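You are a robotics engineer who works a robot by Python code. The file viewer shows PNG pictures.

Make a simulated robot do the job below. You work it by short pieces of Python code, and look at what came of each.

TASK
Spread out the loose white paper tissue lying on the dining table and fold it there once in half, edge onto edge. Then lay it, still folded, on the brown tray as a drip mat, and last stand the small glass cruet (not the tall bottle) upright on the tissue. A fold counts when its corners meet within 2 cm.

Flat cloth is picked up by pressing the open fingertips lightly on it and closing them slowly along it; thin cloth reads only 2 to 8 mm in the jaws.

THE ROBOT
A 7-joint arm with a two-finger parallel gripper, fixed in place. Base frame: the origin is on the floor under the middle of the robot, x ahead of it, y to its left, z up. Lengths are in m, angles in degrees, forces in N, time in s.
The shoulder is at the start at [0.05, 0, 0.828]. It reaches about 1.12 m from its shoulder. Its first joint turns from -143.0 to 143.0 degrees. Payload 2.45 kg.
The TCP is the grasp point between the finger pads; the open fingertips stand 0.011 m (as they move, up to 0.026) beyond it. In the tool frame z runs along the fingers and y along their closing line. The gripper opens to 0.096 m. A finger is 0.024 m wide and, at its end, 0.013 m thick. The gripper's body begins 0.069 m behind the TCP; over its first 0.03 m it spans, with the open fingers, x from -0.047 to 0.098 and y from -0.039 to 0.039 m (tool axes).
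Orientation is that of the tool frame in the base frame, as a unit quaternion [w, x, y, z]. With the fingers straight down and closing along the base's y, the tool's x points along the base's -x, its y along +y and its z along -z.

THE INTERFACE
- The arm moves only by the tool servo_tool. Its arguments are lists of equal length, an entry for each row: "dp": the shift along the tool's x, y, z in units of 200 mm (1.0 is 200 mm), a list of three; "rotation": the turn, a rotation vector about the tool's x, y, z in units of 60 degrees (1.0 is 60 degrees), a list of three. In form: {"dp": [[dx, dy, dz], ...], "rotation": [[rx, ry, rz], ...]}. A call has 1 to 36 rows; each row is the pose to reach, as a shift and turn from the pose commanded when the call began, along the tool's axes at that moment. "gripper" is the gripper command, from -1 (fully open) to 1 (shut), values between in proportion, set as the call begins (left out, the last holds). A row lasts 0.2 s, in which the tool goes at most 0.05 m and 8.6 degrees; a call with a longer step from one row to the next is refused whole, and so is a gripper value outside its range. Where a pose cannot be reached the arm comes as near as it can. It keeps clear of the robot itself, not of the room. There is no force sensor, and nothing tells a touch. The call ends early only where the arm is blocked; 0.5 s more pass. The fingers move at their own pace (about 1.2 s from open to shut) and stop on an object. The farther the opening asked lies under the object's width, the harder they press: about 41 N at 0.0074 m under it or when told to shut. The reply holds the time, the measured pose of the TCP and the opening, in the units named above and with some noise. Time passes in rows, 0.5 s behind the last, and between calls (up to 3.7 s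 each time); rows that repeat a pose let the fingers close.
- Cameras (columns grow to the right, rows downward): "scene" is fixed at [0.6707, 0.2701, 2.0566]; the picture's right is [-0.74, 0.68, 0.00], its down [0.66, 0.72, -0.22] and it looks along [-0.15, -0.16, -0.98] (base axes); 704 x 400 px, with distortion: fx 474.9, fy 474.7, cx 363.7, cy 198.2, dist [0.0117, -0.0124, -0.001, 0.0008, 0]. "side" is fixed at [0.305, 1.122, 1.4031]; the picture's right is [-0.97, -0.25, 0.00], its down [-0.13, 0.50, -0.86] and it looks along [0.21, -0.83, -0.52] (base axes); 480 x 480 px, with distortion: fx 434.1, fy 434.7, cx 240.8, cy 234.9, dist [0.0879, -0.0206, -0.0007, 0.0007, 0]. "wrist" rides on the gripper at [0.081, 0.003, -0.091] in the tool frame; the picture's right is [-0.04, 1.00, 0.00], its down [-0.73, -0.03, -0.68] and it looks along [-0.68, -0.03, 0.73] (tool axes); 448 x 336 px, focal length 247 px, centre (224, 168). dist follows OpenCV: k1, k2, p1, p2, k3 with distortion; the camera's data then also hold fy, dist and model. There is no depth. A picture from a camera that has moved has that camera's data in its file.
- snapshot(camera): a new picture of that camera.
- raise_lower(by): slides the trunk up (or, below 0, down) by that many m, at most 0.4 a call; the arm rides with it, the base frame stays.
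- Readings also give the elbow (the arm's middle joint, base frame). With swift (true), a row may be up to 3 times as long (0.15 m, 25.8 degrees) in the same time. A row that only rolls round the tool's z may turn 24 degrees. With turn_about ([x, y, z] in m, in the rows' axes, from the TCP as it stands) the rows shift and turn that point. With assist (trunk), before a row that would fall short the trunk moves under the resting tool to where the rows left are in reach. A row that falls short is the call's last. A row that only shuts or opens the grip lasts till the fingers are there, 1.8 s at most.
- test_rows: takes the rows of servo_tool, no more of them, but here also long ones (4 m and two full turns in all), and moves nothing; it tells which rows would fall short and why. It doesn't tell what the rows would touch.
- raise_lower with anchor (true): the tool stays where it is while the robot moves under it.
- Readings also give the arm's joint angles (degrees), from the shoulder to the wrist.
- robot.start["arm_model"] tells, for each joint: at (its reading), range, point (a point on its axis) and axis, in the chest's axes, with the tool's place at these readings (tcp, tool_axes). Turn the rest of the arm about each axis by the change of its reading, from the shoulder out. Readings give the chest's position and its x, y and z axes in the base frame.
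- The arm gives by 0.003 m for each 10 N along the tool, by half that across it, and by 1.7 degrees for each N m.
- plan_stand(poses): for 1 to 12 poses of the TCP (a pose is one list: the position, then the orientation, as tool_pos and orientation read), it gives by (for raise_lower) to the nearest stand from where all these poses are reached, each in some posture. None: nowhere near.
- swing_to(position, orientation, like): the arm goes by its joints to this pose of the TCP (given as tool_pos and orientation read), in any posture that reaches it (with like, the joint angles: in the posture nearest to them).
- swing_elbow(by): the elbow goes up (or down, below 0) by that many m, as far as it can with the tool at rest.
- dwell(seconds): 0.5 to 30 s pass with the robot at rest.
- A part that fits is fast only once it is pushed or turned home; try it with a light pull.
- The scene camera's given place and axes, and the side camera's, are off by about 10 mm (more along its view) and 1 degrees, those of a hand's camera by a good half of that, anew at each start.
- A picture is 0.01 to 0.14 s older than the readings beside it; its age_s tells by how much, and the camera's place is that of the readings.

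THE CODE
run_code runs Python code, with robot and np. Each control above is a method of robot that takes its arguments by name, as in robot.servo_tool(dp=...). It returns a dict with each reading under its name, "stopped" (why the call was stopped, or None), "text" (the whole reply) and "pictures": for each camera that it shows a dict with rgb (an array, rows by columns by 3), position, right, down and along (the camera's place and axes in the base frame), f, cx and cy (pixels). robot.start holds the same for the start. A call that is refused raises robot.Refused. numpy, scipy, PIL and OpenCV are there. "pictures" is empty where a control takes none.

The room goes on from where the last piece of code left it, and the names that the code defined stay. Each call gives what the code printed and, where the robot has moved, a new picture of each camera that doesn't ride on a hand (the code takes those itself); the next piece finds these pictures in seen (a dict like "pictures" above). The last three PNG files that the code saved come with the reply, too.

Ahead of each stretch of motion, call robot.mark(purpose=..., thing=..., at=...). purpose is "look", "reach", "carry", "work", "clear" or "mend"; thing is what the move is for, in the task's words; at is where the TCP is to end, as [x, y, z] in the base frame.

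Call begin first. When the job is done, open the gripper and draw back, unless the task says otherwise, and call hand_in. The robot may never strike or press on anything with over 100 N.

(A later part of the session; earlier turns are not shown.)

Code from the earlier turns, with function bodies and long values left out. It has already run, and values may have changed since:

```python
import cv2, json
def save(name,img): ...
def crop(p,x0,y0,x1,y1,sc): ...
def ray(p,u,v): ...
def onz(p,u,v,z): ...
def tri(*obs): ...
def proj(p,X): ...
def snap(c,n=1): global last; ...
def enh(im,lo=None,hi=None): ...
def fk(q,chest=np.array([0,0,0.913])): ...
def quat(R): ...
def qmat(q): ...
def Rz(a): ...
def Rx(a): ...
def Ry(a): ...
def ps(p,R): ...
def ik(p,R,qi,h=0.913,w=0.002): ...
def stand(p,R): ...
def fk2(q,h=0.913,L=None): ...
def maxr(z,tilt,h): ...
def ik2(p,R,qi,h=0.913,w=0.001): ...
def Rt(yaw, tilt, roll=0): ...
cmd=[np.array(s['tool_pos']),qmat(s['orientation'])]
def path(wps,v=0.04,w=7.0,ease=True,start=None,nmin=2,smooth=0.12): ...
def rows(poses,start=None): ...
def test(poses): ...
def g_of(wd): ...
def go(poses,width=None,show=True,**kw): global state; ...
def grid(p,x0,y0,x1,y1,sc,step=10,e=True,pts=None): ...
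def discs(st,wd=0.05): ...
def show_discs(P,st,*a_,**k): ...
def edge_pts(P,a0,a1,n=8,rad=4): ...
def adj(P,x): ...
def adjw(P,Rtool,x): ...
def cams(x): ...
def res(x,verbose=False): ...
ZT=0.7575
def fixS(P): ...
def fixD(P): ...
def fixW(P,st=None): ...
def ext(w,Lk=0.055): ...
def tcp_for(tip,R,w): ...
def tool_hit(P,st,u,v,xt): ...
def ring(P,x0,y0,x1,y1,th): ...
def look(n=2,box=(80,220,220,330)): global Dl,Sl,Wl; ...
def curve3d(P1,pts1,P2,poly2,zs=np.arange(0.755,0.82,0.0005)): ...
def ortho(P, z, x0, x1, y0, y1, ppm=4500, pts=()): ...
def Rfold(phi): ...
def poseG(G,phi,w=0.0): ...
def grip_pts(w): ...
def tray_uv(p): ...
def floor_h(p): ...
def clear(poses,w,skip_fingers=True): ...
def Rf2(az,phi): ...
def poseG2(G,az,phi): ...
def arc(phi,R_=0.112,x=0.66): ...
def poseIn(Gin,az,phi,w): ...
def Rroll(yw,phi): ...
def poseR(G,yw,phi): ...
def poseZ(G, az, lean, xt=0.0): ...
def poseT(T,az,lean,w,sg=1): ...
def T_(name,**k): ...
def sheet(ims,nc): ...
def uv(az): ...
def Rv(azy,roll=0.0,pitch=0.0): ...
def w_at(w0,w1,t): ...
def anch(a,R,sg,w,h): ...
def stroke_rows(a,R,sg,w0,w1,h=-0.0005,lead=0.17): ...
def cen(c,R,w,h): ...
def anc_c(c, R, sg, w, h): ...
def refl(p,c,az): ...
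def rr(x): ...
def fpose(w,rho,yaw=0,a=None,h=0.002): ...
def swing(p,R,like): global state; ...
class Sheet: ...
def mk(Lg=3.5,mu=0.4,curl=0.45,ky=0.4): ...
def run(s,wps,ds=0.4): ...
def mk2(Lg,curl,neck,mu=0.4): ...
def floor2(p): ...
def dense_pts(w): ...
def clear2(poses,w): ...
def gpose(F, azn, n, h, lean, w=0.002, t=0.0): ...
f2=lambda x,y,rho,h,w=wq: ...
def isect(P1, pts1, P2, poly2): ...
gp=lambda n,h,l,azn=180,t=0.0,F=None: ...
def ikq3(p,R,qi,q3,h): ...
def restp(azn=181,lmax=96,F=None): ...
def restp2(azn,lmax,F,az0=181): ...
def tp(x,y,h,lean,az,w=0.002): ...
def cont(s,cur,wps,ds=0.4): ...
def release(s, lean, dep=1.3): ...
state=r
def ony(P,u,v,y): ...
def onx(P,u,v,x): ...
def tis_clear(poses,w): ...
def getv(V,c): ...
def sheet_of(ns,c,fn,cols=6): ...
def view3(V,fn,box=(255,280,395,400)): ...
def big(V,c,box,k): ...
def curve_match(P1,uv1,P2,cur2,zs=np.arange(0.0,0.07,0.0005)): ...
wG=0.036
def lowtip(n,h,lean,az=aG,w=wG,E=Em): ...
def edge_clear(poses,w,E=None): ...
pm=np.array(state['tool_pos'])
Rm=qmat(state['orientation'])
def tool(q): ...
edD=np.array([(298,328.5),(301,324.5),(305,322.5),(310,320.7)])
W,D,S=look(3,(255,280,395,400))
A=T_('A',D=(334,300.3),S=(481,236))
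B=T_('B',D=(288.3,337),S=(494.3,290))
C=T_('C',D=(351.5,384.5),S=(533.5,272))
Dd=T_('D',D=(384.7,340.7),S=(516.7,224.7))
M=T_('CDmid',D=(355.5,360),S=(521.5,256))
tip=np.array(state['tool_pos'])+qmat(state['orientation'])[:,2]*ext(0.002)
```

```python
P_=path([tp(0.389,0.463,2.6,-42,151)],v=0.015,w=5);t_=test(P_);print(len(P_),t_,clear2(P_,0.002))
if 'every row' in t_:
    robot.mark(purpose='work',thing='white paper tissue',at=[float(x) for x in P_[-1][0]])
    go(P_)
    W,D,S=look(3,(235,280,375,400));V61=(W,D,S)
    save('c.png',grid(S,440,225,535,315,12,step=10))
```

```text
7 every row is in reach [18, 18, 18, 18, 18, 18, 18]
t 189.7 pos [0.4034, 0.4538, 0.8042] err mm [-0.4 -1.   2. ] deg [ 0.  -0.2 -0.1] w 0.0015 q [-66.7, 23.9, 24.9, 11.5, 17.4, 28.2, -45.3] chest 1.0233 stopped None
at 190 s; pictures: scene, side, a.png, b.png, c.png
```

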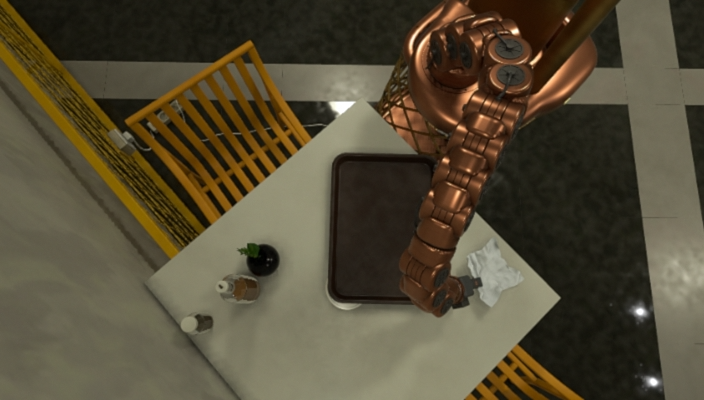

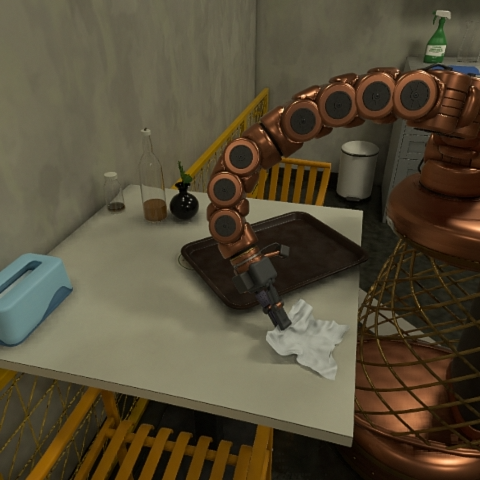

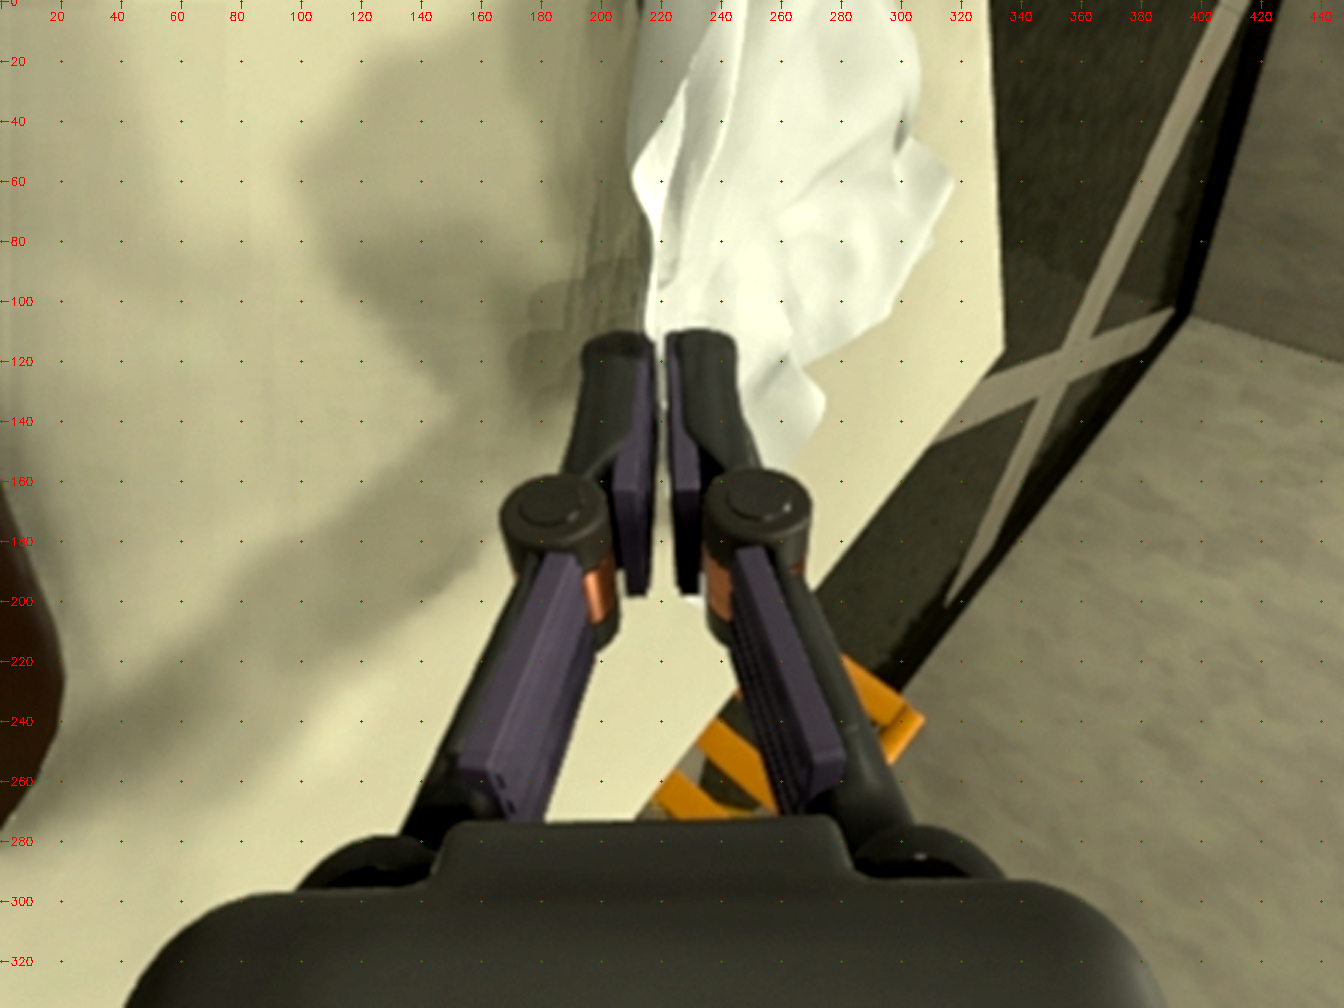

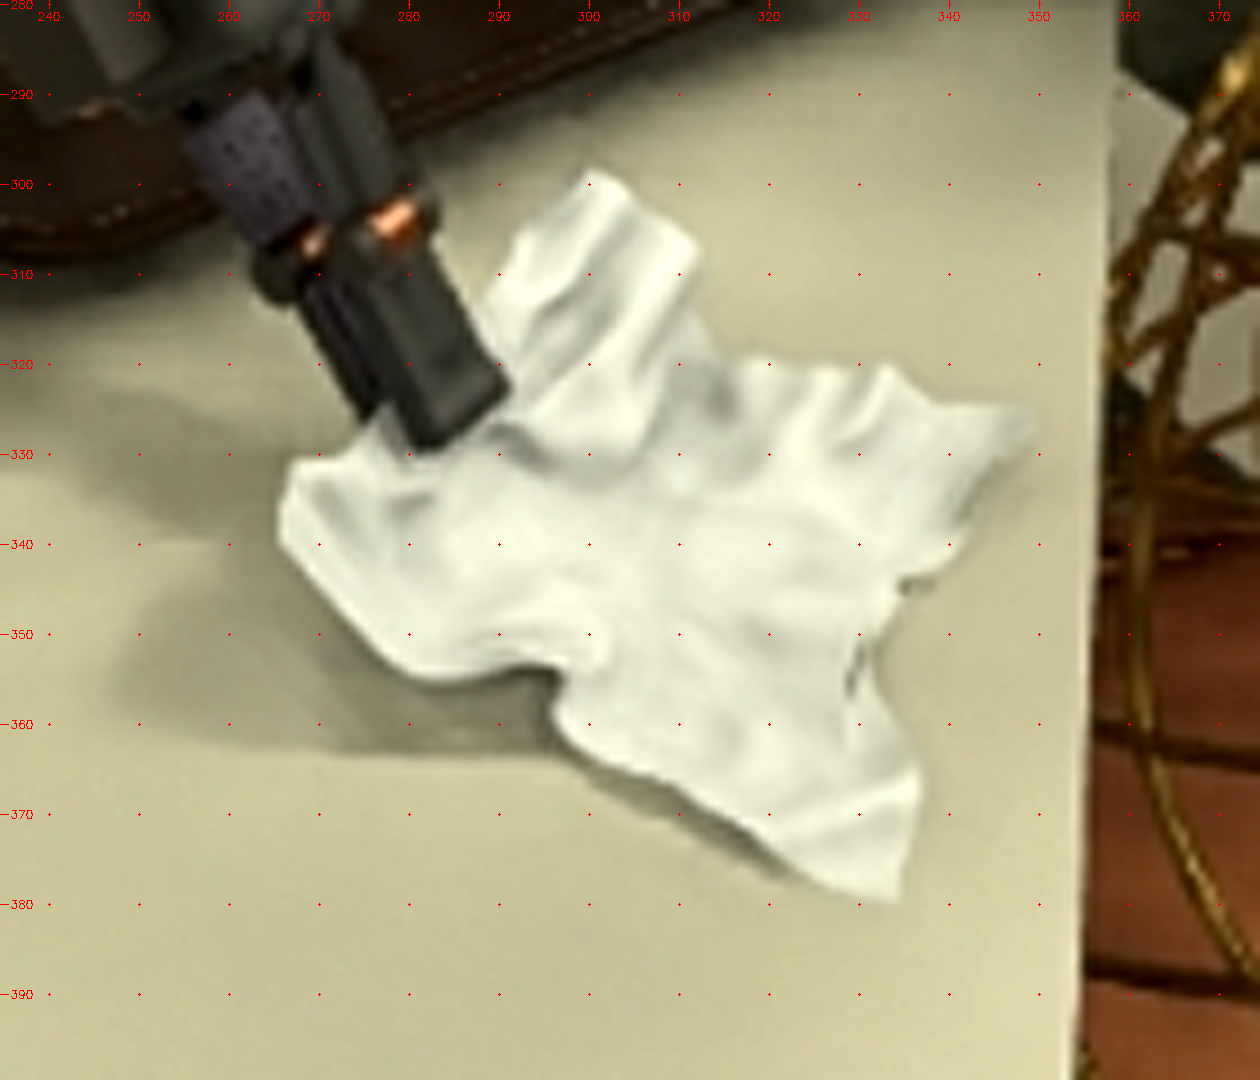

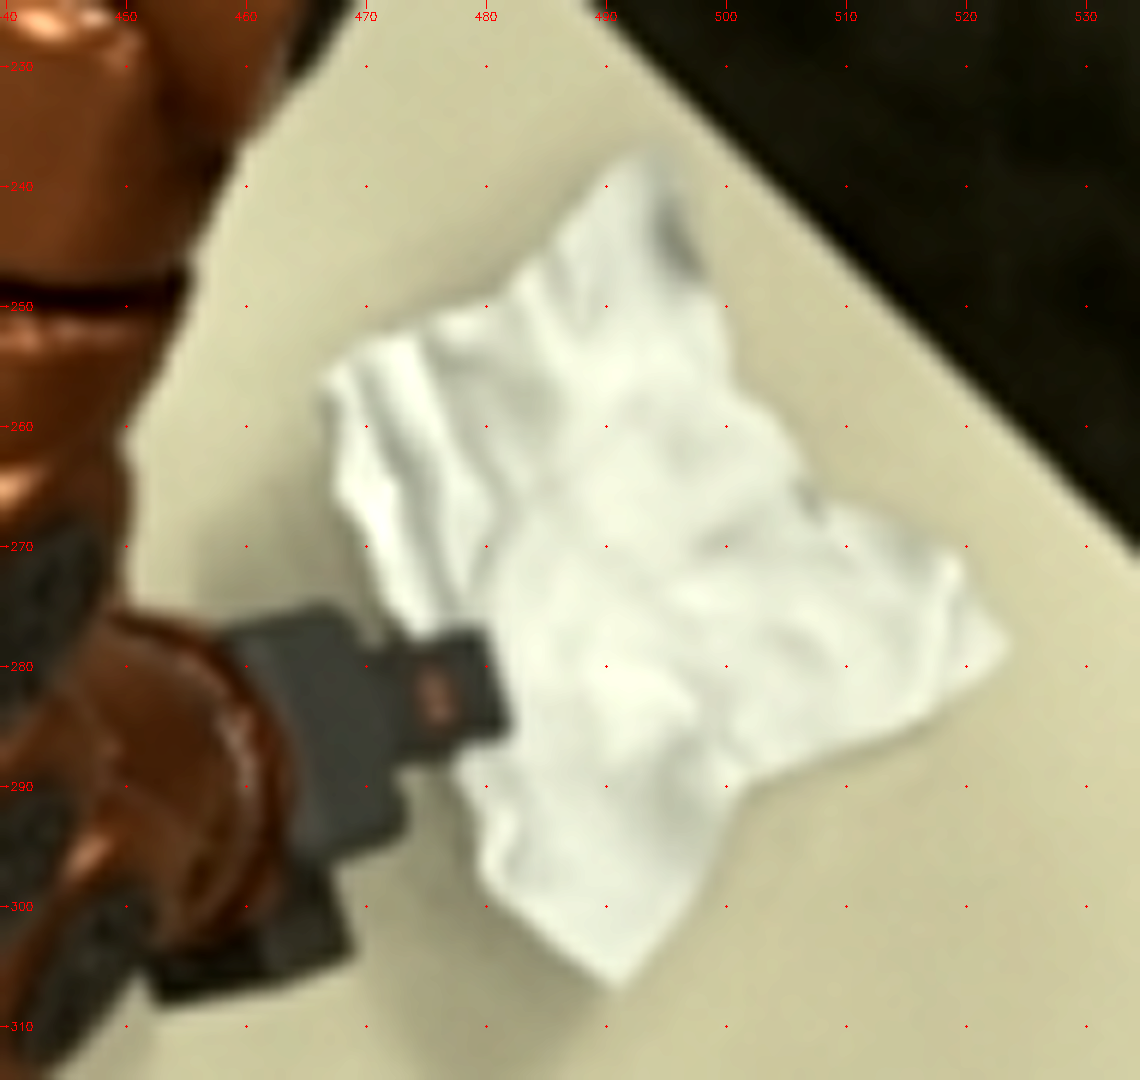

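```python
A=T_('A',D=(300,298.3),S=(466,256));B=T_('B',D=(265.3,339),S=(491,307));C=T_('C',D=(334.3,379.7),S=(524,278.3))
Dd=T_('D',D=(350,325),S=(494.5,236.5));M=T_('CDmid',D=(330.5,353),S=(507,266.5))
T_('BCmid',D=(296,359),S=(502,290));T_('ADmid',D=(319,319.5),S=(481,249))
tip=np.array(state['tool_pos'])+qmat(state['orientation'])[:,2]*ext(0.002);print('tip',tip,tip[2]-ZT)
az_=lambda v:np.degrees(np.arctan2(v[1],v[0]))
print('AB normal',az_(B-A)+90,'CD normal',az_(C-Dd)+90,'axis',az_((C+Dd)/2-(A+B)/2),(C+Dd)/2,(A+B)/2)
```

```text
A [0.3676 0.3906 0.8062] h 49 [0.5 0.5]
B [0.4142 0.5276 0.8069] h 49 [0.1 0.1]
C [0.2813 0.5453 0.7572] h 0 [0.6 0.6]
D [0.2615 0.4089 0.7726] h 15 [1.2 1.2]
CDmid [0.2939 0.4901 0.7653] h 8 [1.3 1.3]
BCmid [0.3533 0.5244 0.7683] h 11 [1.3 1.3]
ADmid [0.3197 0.4085 0.7745] h 17 [4.1 4.1]
tip [0.3887 0.462  0.7854] 0.027895629082494655
AB normal 161.20941825335788 CD normal 171.72599694244477 axis 171.4553376455133 [0.2714 0.4771 0.7649] [0.3909 0.4591 0.8065]
at 190 s; pictures: none, as the robot has not moved
```

```python
F9=np.array([0.347,0.467]);AX=172
def fp(n,h,lean,az,t=0.0):
    c=F9+uv(AX)[:2]*n/100+uv(AX-90)[:2]*t/100;return tp(c[0],c[1],h,lean,az)
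wpF=[fp(-3.3,4.2,0,155),fp(-1.8,5.6,40,160),fp(0,6.2,68,163),fp(2.2,6.0,89,163),fp(3.7,5.0,93,164),fp(4.5,3.8,91,165)]
P_=path(wpF,v=0.01,w=8);print(len(P_),test(P_)[:300],clear2(P_,0.002))
rest_=[fp(5.0,2.7,82,167),fp(5.2,1.4,70,168),fp(4.5,2.5,35,168)]
P2=path(wpF+rest_,v=0.02,w=8.4);print(len(P2),test(P2)[:300] if len(P2)<=36 else '',clear2(P2,0.002))
```

```text
22 every row is in reach [20, 23, 28, 33, 38, 43, 44, 45, 46, 47, 48, 49, 49, 49, 50, 48, 33, 20, 26, 19, 15, 13]
27 every row is in reach [20, 23, 28, 34, 38, 43, 44, 45, 46, 47, 48, 49, 49, 49, 50, 43, 28, 26, 13, 11, 6, 1, 0, 2, 8, 14, 19]
at 190 s; pictures: scene, side
```

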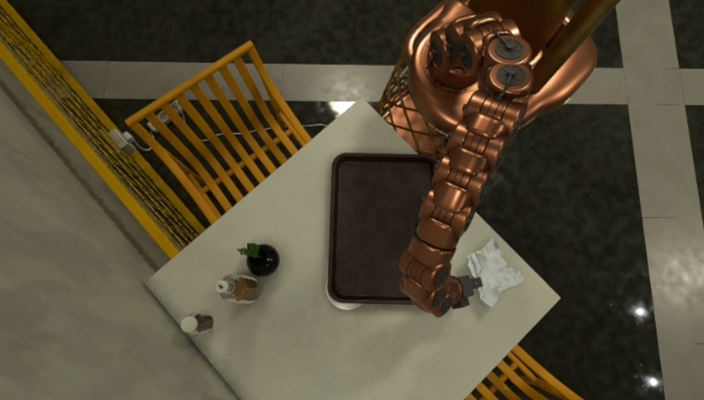

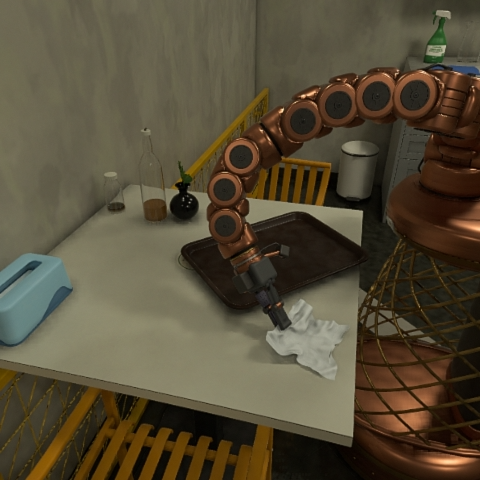

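```python
robot.mark(purpose='work',thing='white paper tissue',at=[float(x) for x in P_[-1][0]])
r=go(P_)
if r['stopped']: cmd[0],cmd[1]=np.array(r['tool_pos']),qmat(r['orientation'])
W,D,S=look(3,(275,285,375,395));V62=(W,D,S)
save('c.png',grid(S,455,215,545,305,12,step=10))
```

```text
t 195.0 pos [0.2788, 0.4778, 0.7961] err mm [ 0.7 -2.   1. ] deg [-0.1 -0.1 -0.1] w 0.0015 q [-70.5, 30.7, -20.5, 14.8, -58.2, 36.3, 66.2] chest 1.0242 stopped None
at 195 s; pictures: scene, side, a.png, b.png, c.png
```

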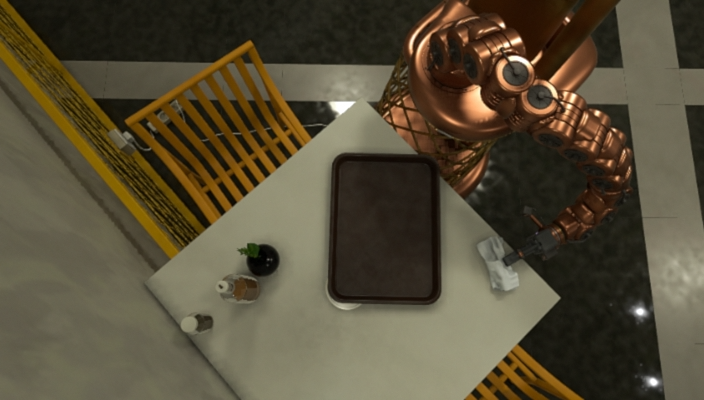

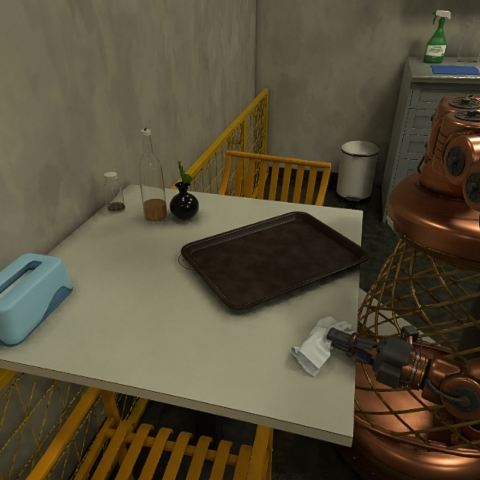

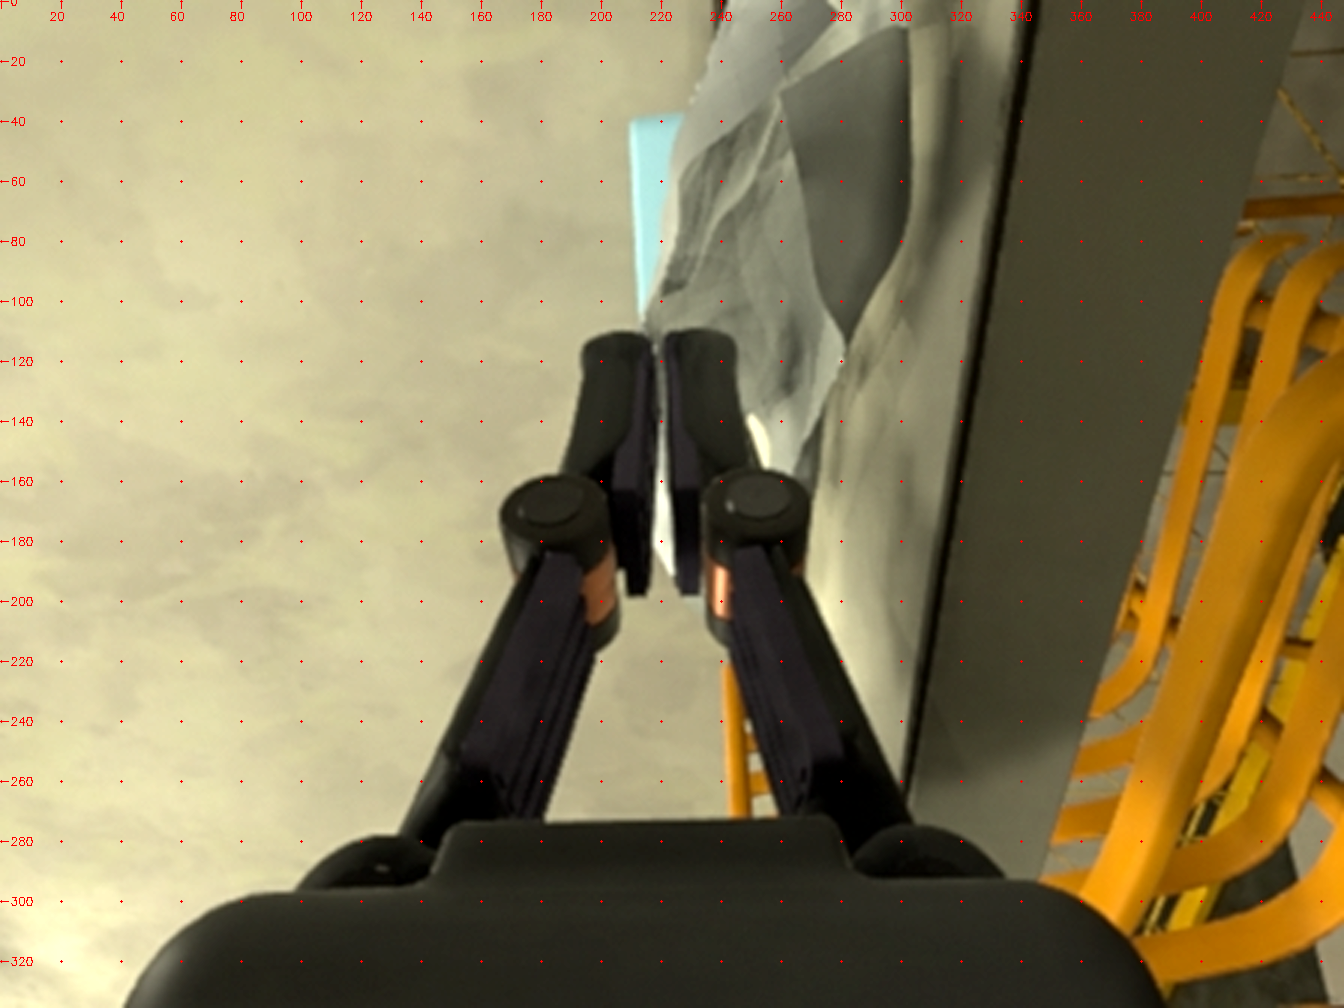

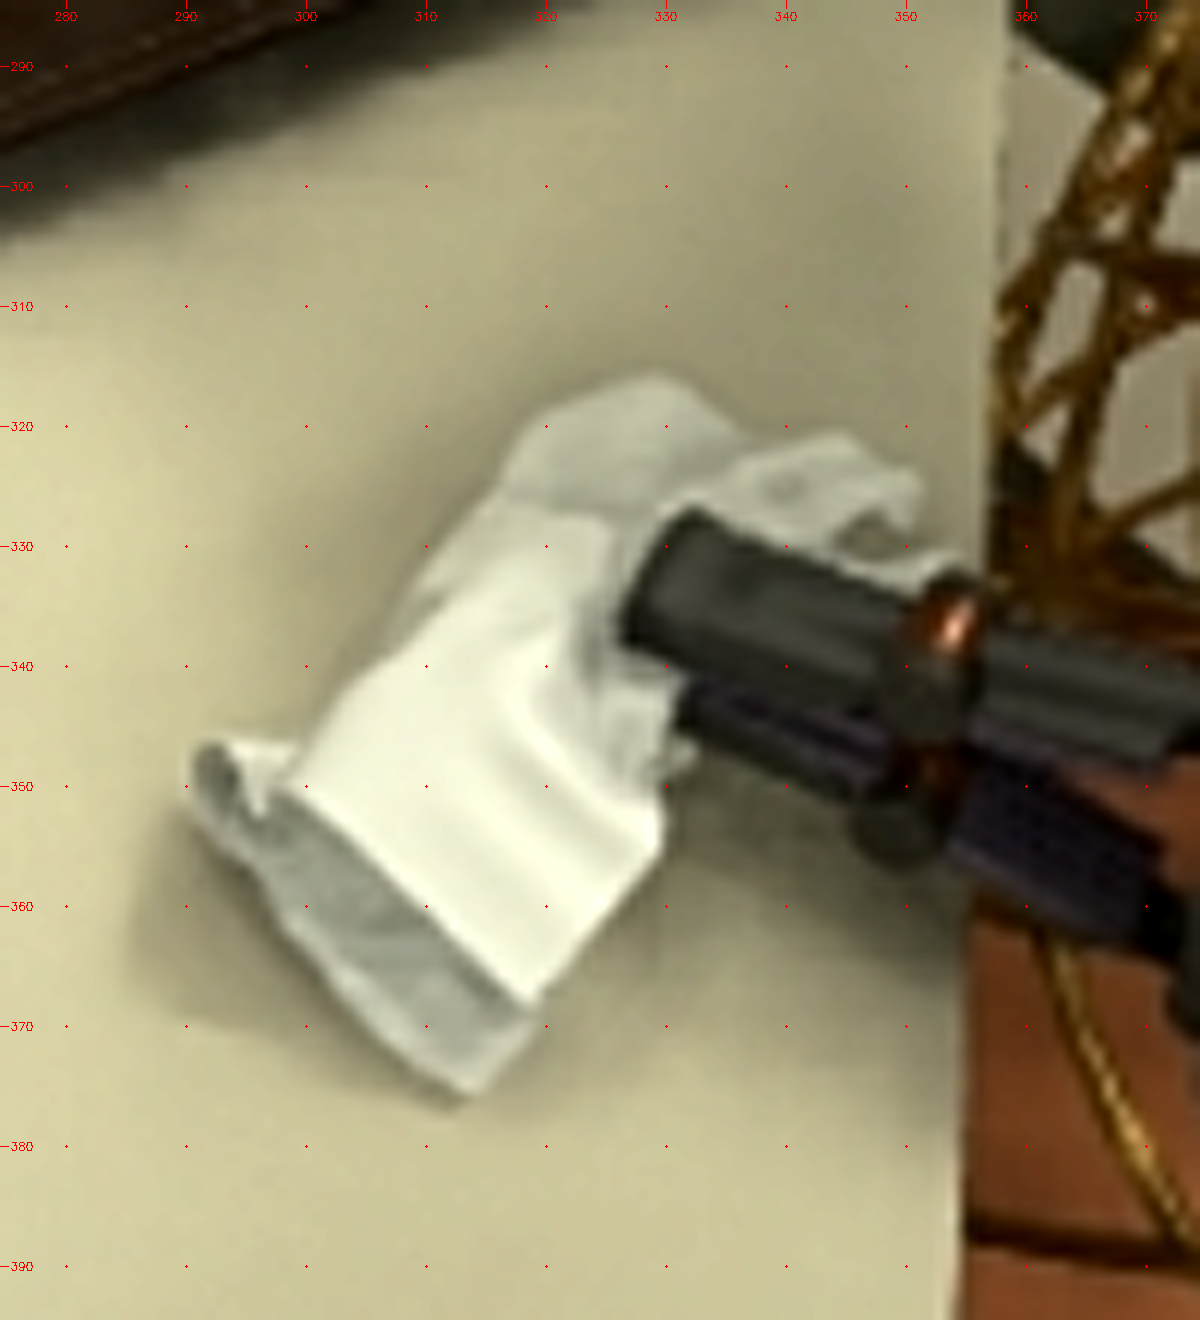

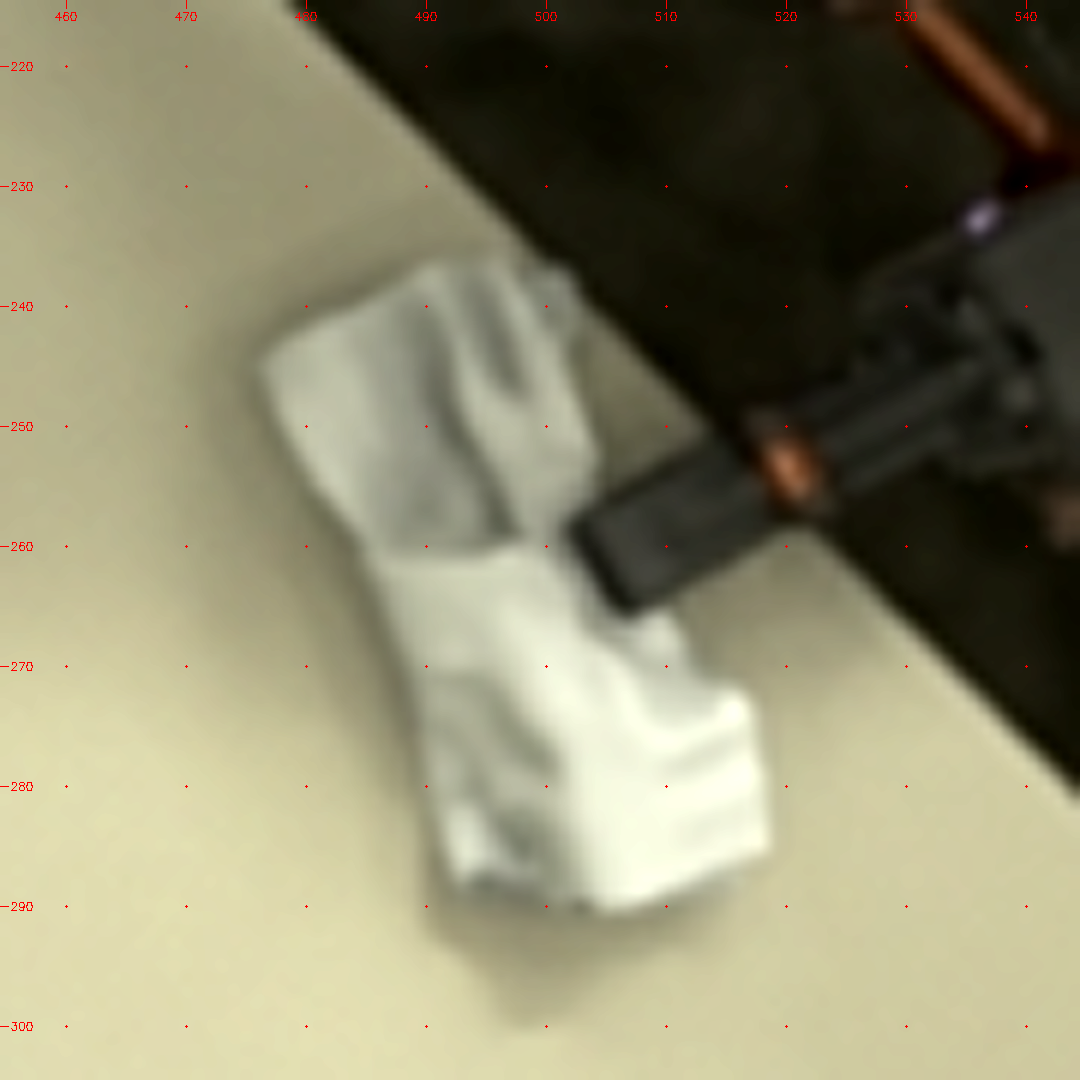

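```python
B=T_('B',D=(318.7,368),S=(518.7,285.3));print('C',onz(D,314,376,ZT+0.003),onz(D,314,376,ZT+0.006))
Dd=T_('D',W=(260,32),S=(501.5,237),D=(354,330.5))
T_('Bknee',D=(298.5,350),S=(504,290.5));T_('Bloop',D=(291,347),S=(493,288));T_('Afold',D=(329,315.7),S=(476,245))
T_('ABkink',D=(329.5,353),S=(516.7,272))
print('A?',[onz(D,351,327,ZT+h).round(3) for h in (0.005,0.01,0.015)])
for u,v in [(281,117),(270,145),(266,160),(303,60),(297,90)]:
    print((u,v),[onz(W,u,v,ZT+h)[:2].round(3) for h in (0.001,0.005,0.01)])
print('CD in side',[onz(D,332,347.5,ZT+h)[:2].round(3) for h in (0.002,0.007)])
save('a.png',grid(W,200,0,320,200,6,step=10))
save('b.png',ortho(S,ZT+0.012,0.23,0.38,0.37,0.57,ppm=6000))
```

```text
B [0.3113 0.5443 0.7773] h 20 [0.7 0.7]
C [0.3172 0.5494 0.7605] [0.3172 0.5521 0.7635]
D [0.252  0.4248 0.7792] h 22 [2.7 2.4 3.4]
Bknee [0.3529 0.5241 0.791 ] h 33 [1.7 1.7]
Bloop [0.3676 0.5029 0.7744] h 17 [0.2 0.2]
Afold [0.3101 0.3899 0.7692] h 12 [6.1 6.1]
ABkink [0.2943 0.5144 0.7899] h 32 [0.5 0.5]
A? [array([0.257, 0.402, 0.762]), array([0.258, 0.408, 0.768]), array([0.258, 0.414, 0.772])]
(281, 117) [array([0.327, 0.473]), array([0.307, 0.467]), array([0.282, 0.46 ])]
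(270, 145) [array([0.364, 0.508]), array([0.339, 0.498]), array([0.308, 0.485])]
(266, 160) [array([0.381, 0.531]), array([0.354, 0.518]), array([0.321, 0.501])]
(303, 60) [array([0.289, 0.436]), array([0.273, 0.435]), array([0.254, 0.433])]
(297, 90) [array([0.293, 0.45 ]), array([0.278, 0.447]), array([0.258, 0.443])]
CD in side [array([0.291, 0.468]), array([0.291, 0.473])]
at 195 s; pictures: a.png, b.png
```

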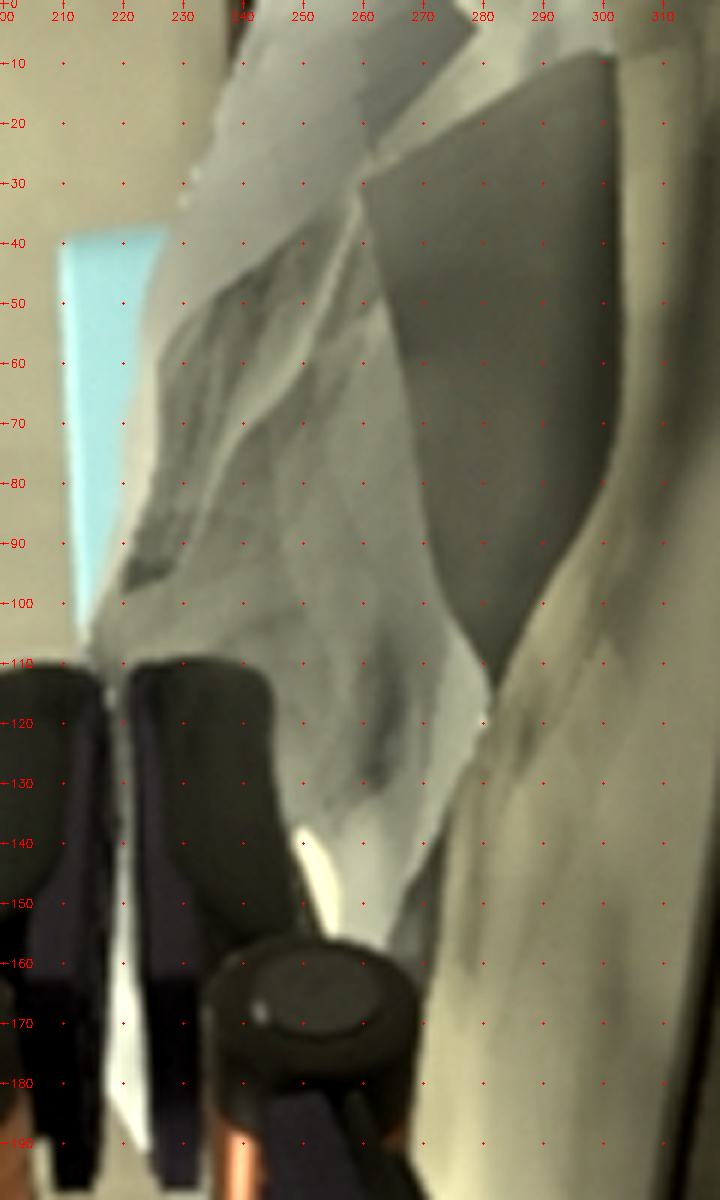

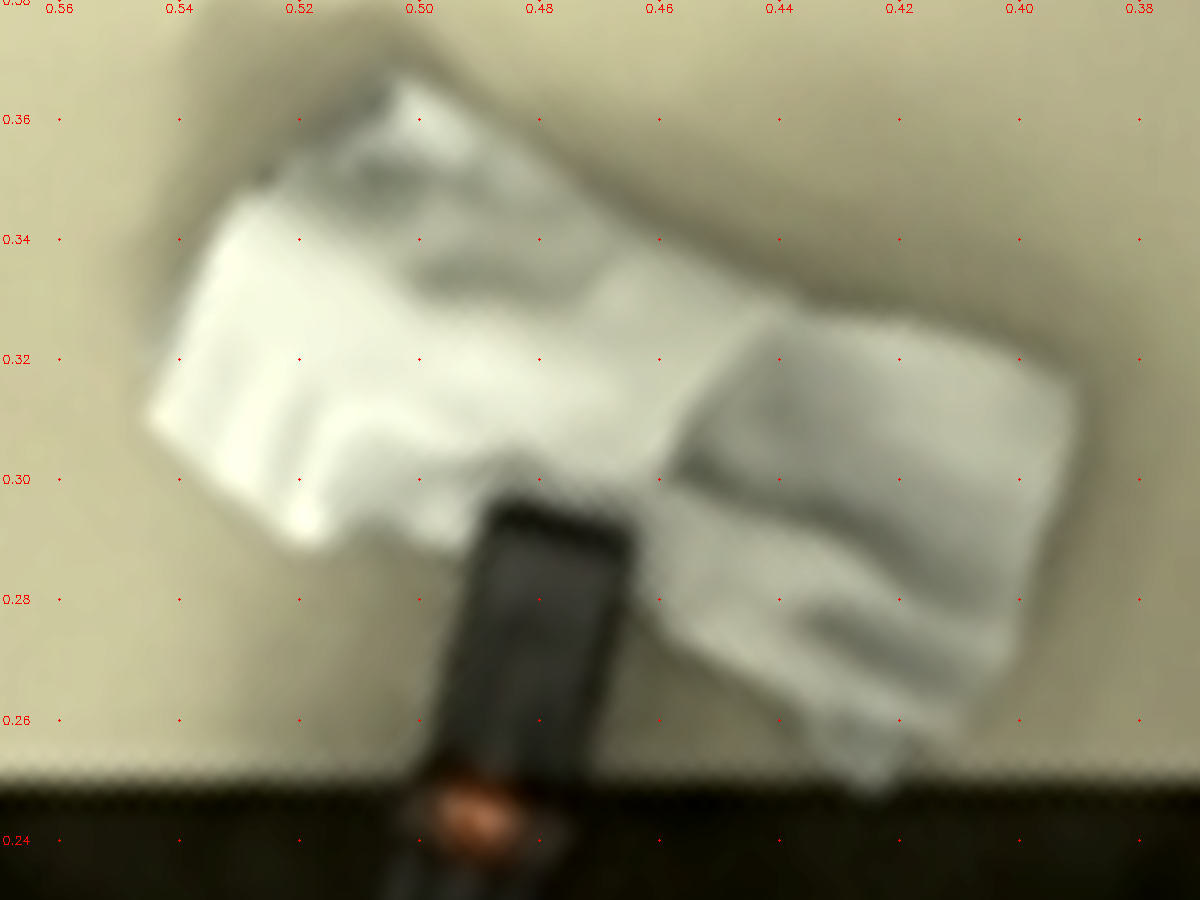

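```python
wp=[tp(0.307,0.474,2.7,82,165),tp(0.311,0.475,1.95,72,165)]
P_=path(wp,v=0.007,w=6);t_=test(P_);print(len(P_),t_[:200],clear2(P_,0.002))
if 'every row' in t_:
    robot.mark(purpose='work',thing='white paper tissue',at=[float(x) for x in P_[-1][0]])
    r=go(P_)
    if r['stopped']: cmd[0],cmd[1]=np.array(r['tool_pos']),qmat(r['orientation'])
    W,D,S=look(3,(275,285,375,395));V63=(W,D,S)
    save('a.png',grid(W,160,0,320,240,5,step=10))
    save('c.png',ortho(S,ZT+0.012,0.23,0.39,0.37,0.57,ppm=6000))
```

```text
6 every row is in reach [12, 11, 11, 9, 8, 7]
t 196.6 pos [0.2879, 0.4796, 0.7855] err mm [ 0.1 -1.6  0.7] deg [-0.1 -0.2  0. ] w 0.0015 q [-76.6, 26.1, -15.4, 18.8, -51.3, 27.3, 65.5] chest 1.0244 stopped None
at 197 s; pictures: scene, side, b.png, a.png, c.png
```

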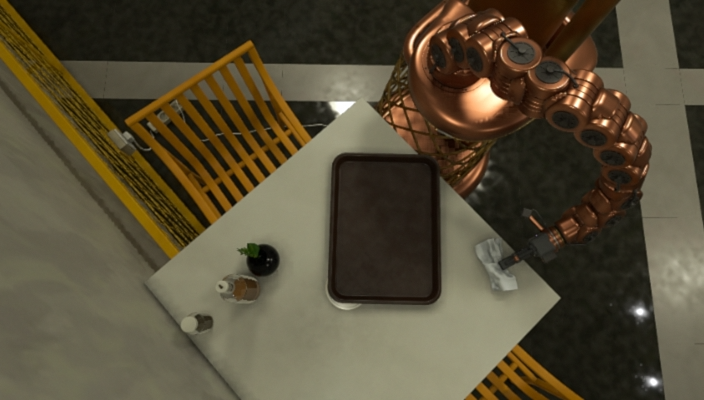

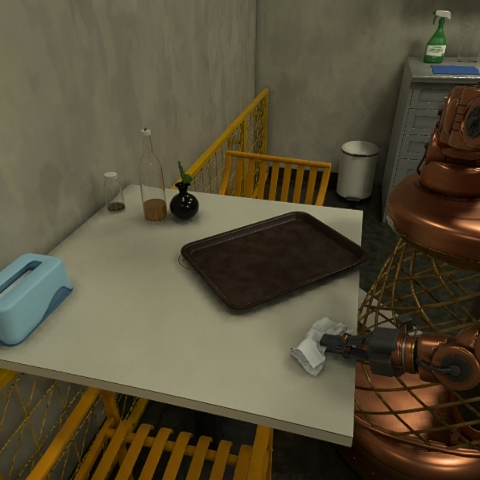

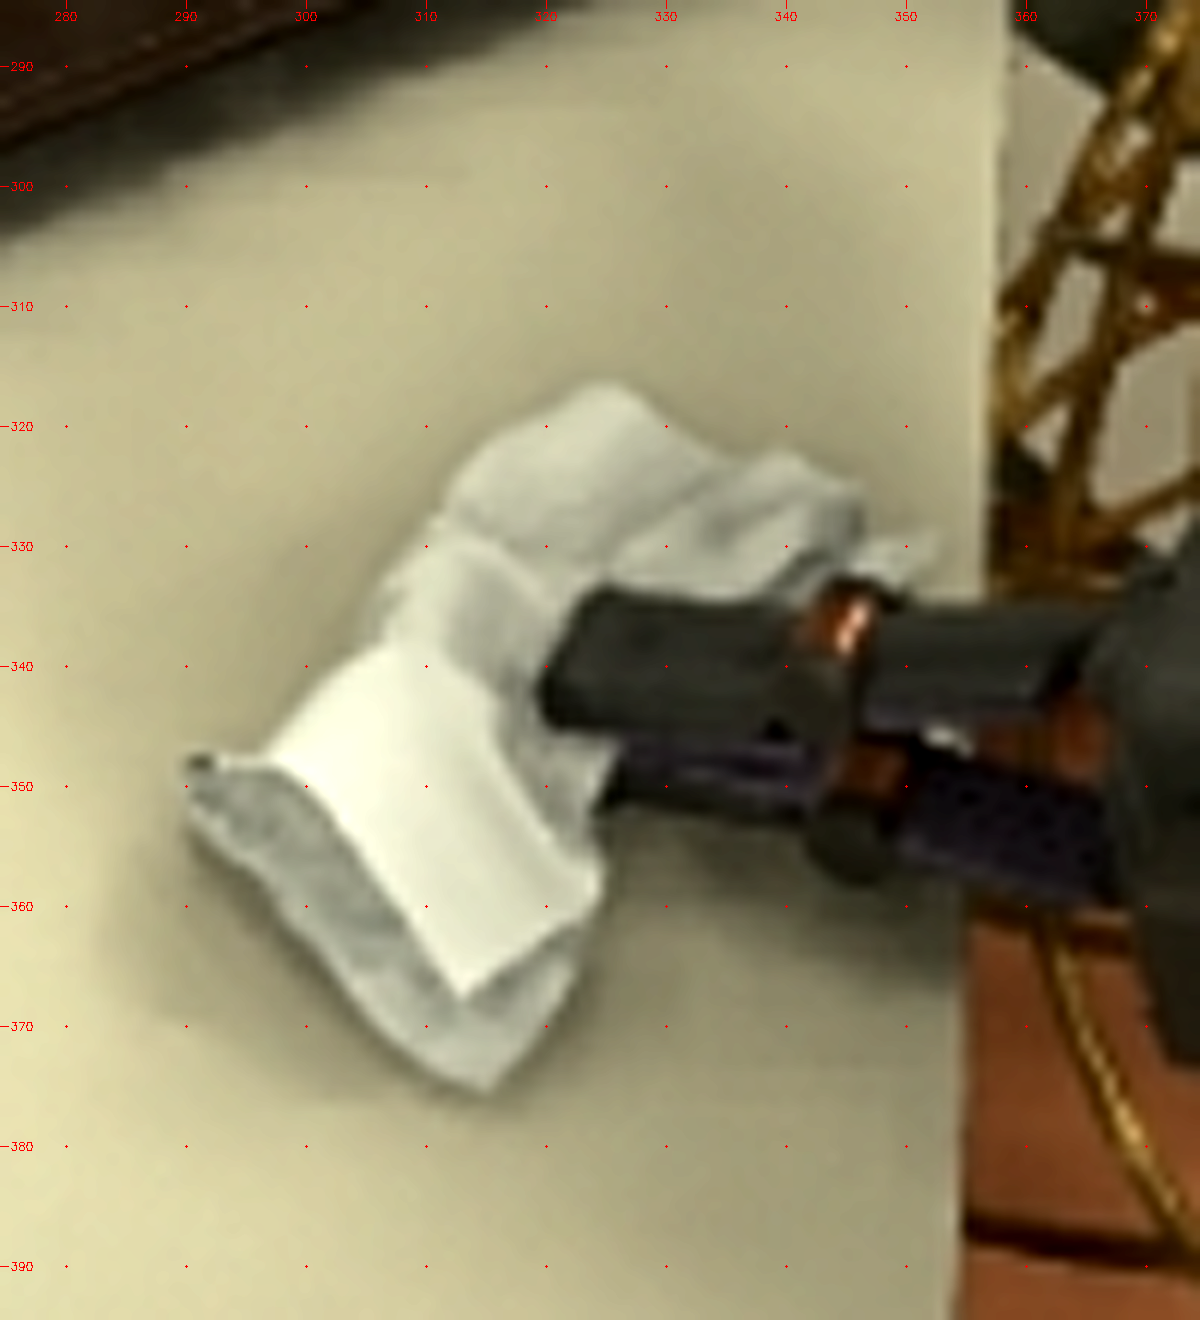

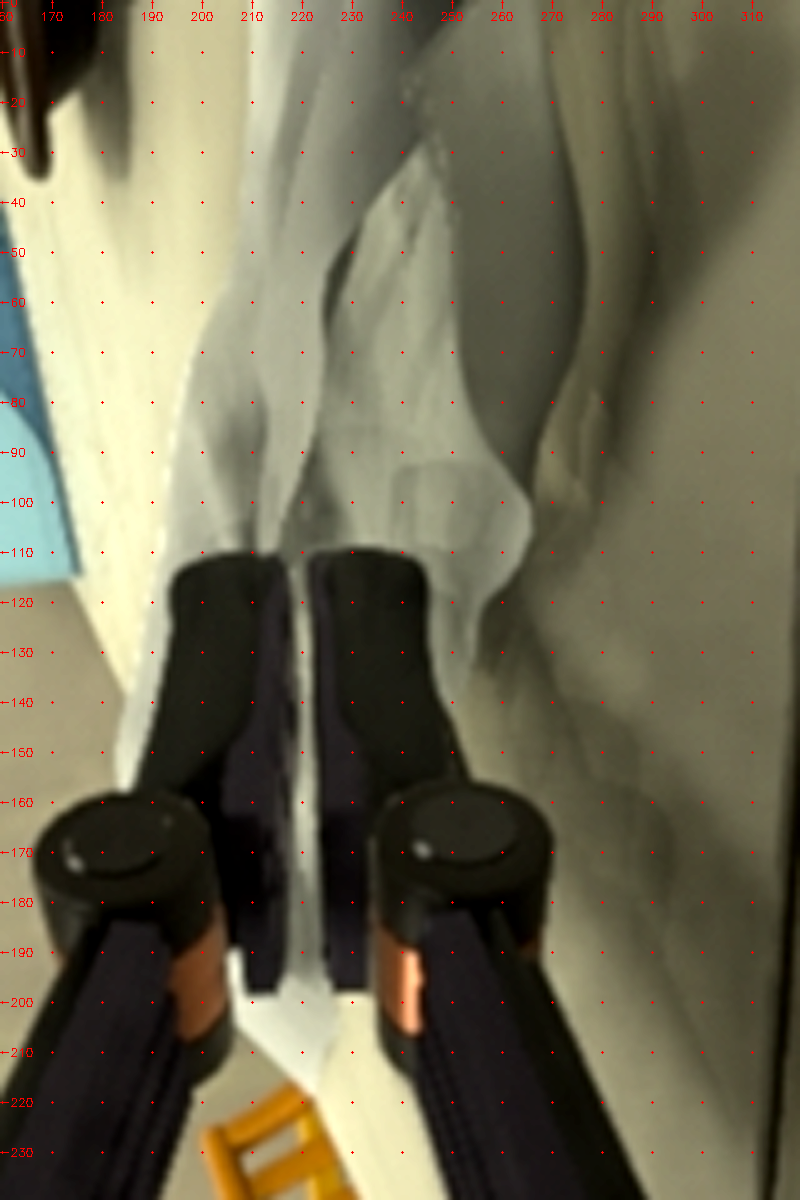

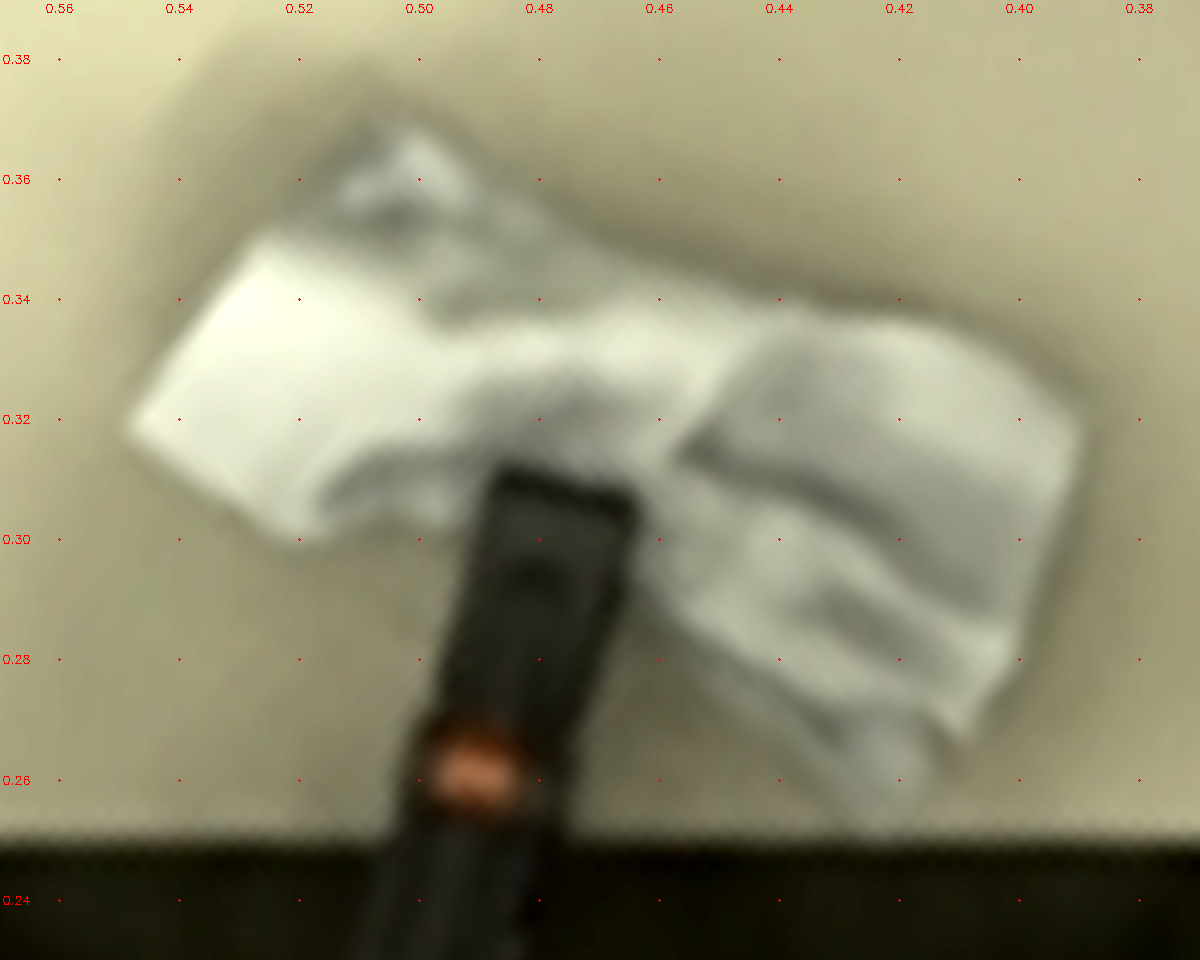

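```python
pm=np.array(state['tool_pos']);Rm=qmat(state['orientation'])
ct=pm+Rm@np.array([0,0.001+0.013,ext(0.002)-0.002]);print('contact',ct,ct[2]-ZT)
for sx in (0.012,-0.012): print(proj(W,ct+Rm[:,0]*sx))
for u,v in [(252,75),(266,103),(262,113),(256,120),(254,130),(251,138)]:
    out=[]
    for h in (0.002,0.005,0.008,0.012):
        q=onz(W,u,v,ZT+h);out.append((round((q-ct)[:2]@uv(165)[:2]*1000),round((q-ct)[:2]@uv(75)[:2]*1000)))
    print((u,v),'(n,t) at h 2,5,8,12',out)
edD=np.array([(325,351),(324.5,358),(323,365),(320,371),(315,375.5)])
print([(round((onz(D,u,v,ZT+0.006)-ct)[:2]@uv(165)[:2]*1000),round((onz(D,u,v,ZT+0.006)-ct)[:2]@uv(75)[:2]*1000)) for u,v in edD])
im=W['rgb'][60:170,220:300].astype(float);lo,hi=np.percentile(im,15),np.percentile(im,99);im=np.clip((im-lo)/(hi-lo),0,1)*255
save('a.png',cv2.resize(im.astype(np.uint8),None,fx=10,fy=10,interpolation=cv2.INTER_CUBIC))
```

```text
contact [0.3051 0.475  0.7651] 0.007587522236825128
[[247.9487 108.9601]]
[[246.7594 144.8193]]
(252, 75) (n,t) at h 2,5,8,12 [(-9, -26), (-2, -29), (4, -32), (14, -36)]
(266, 103) (n,t) at h 2,5,8,12 [(9, -19), (15, -22), (21, -26), (28, -31)]
(262, 113) (n,t) at h 2,5,8,12 [(6, -11), (12, -15), (18, -19), (26, -25)]
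(256, 120) (n,t) at h 2,5,8,12 [(-1, -3), (5, -8), (12, -12), (20, -18)]
(254, 130) (n,t) at h 2,5,8,12 [(-3, 5), (3, 0), (10, -5), (19, -12)]
(251, 138) (n,t) at h 2,5,8,12 [(-7, 13), (0, 8), (7, 2), (16, -5)]
[(4, 9), (10, 27), (13, 45), (14, 61), (9, 76)]
at 197 s; pictures: a.png
```

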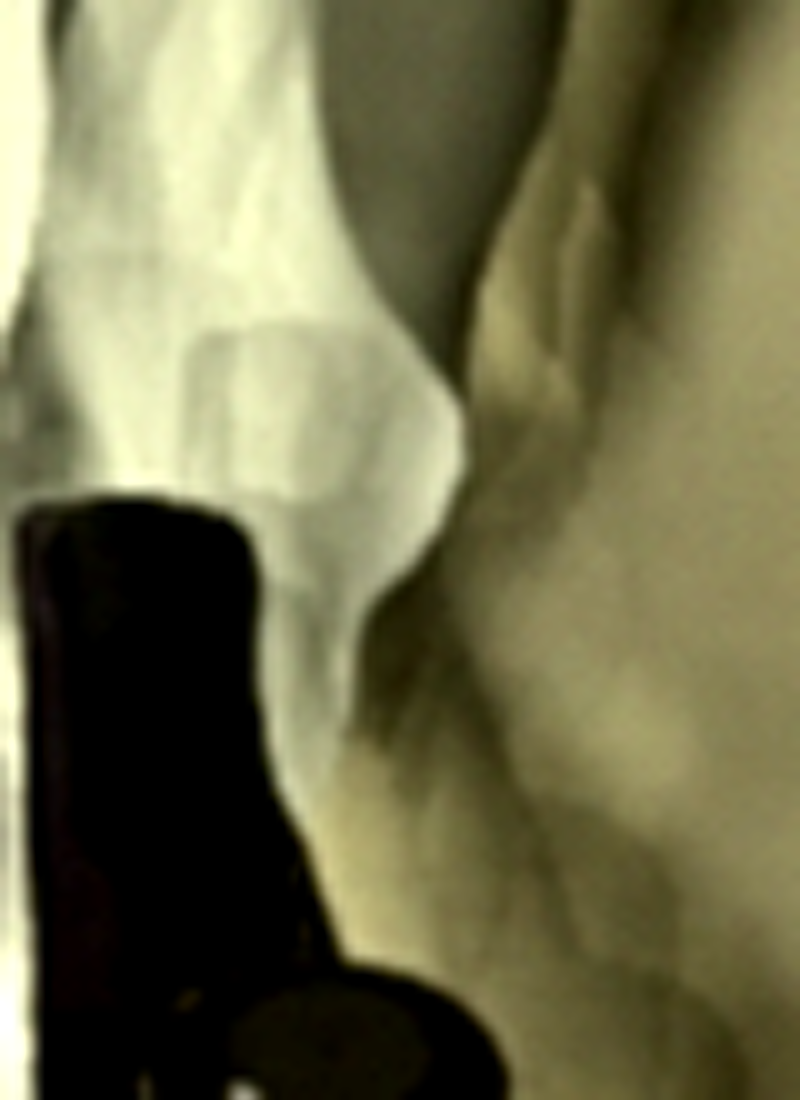

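```python
def ao(a,lean,w,h,az=165):
    R=Rv(az,-lean);return (np.array([a[0],a[1],ZT+h])-R@np.array([0,w/2+0.013,ext(w)-0.001]),R)
a0=(cmd[0]+cmd[1]@np.array([0,0.014,ext(0.002)-0.001]));print(a0,a0[2]-ZT)
a1=a0[:2]-uv(165)[:2]*0.003
w1=0.045
P_=[ao(a0[:2]-uv(165)[:2]*0.0015,72,0.032,0.0065),ao(a1,68,w1,0.005),ao(a1,61,w1,0.002),ao(a1,54,w1,0.001),ao(a1,50,w1,0.0005)]
t_=test(P_);print(t_,clear2(P_[1:],w1))
if 'every row' in t_:
    robot.mark(purpose='work',thing='white paper tissue',at=[float(x) for x in P_[-1][0]])
    r=go(P_,width=w1)
    if r['stopped']: cmd[0],cmd[1]=np.array(r['tool_pos']),qmat(r['orientation'])
    W,D,S=look(3,(275,285,375,395));V64=(W,D,S)
    save('a.png',grid(W,120,0,340,260,5,step=10))
    save('c.png',ortho(S,ZT+0.012,0.23,0.39,0.37,0.57,ppm=6000))
```

```text
[0.3059 0.4764 0.764 ] 0.0064942257662427005
every row is in reach [5, 2, 2, 1]
t 198.5 pos [0.3153, 0.472, 0.8023] err mm [ 1.9 -2.4  1.9] deg [-0.  -0.6  0.1] w 0.0452 q [-75.3, 20.6, -10.7, 22.9, -48.1, 18.3, 56.7] chest 1.0244 stopped None
at 199 s; pictures: scene, side, b.png, a.png, c.png
```

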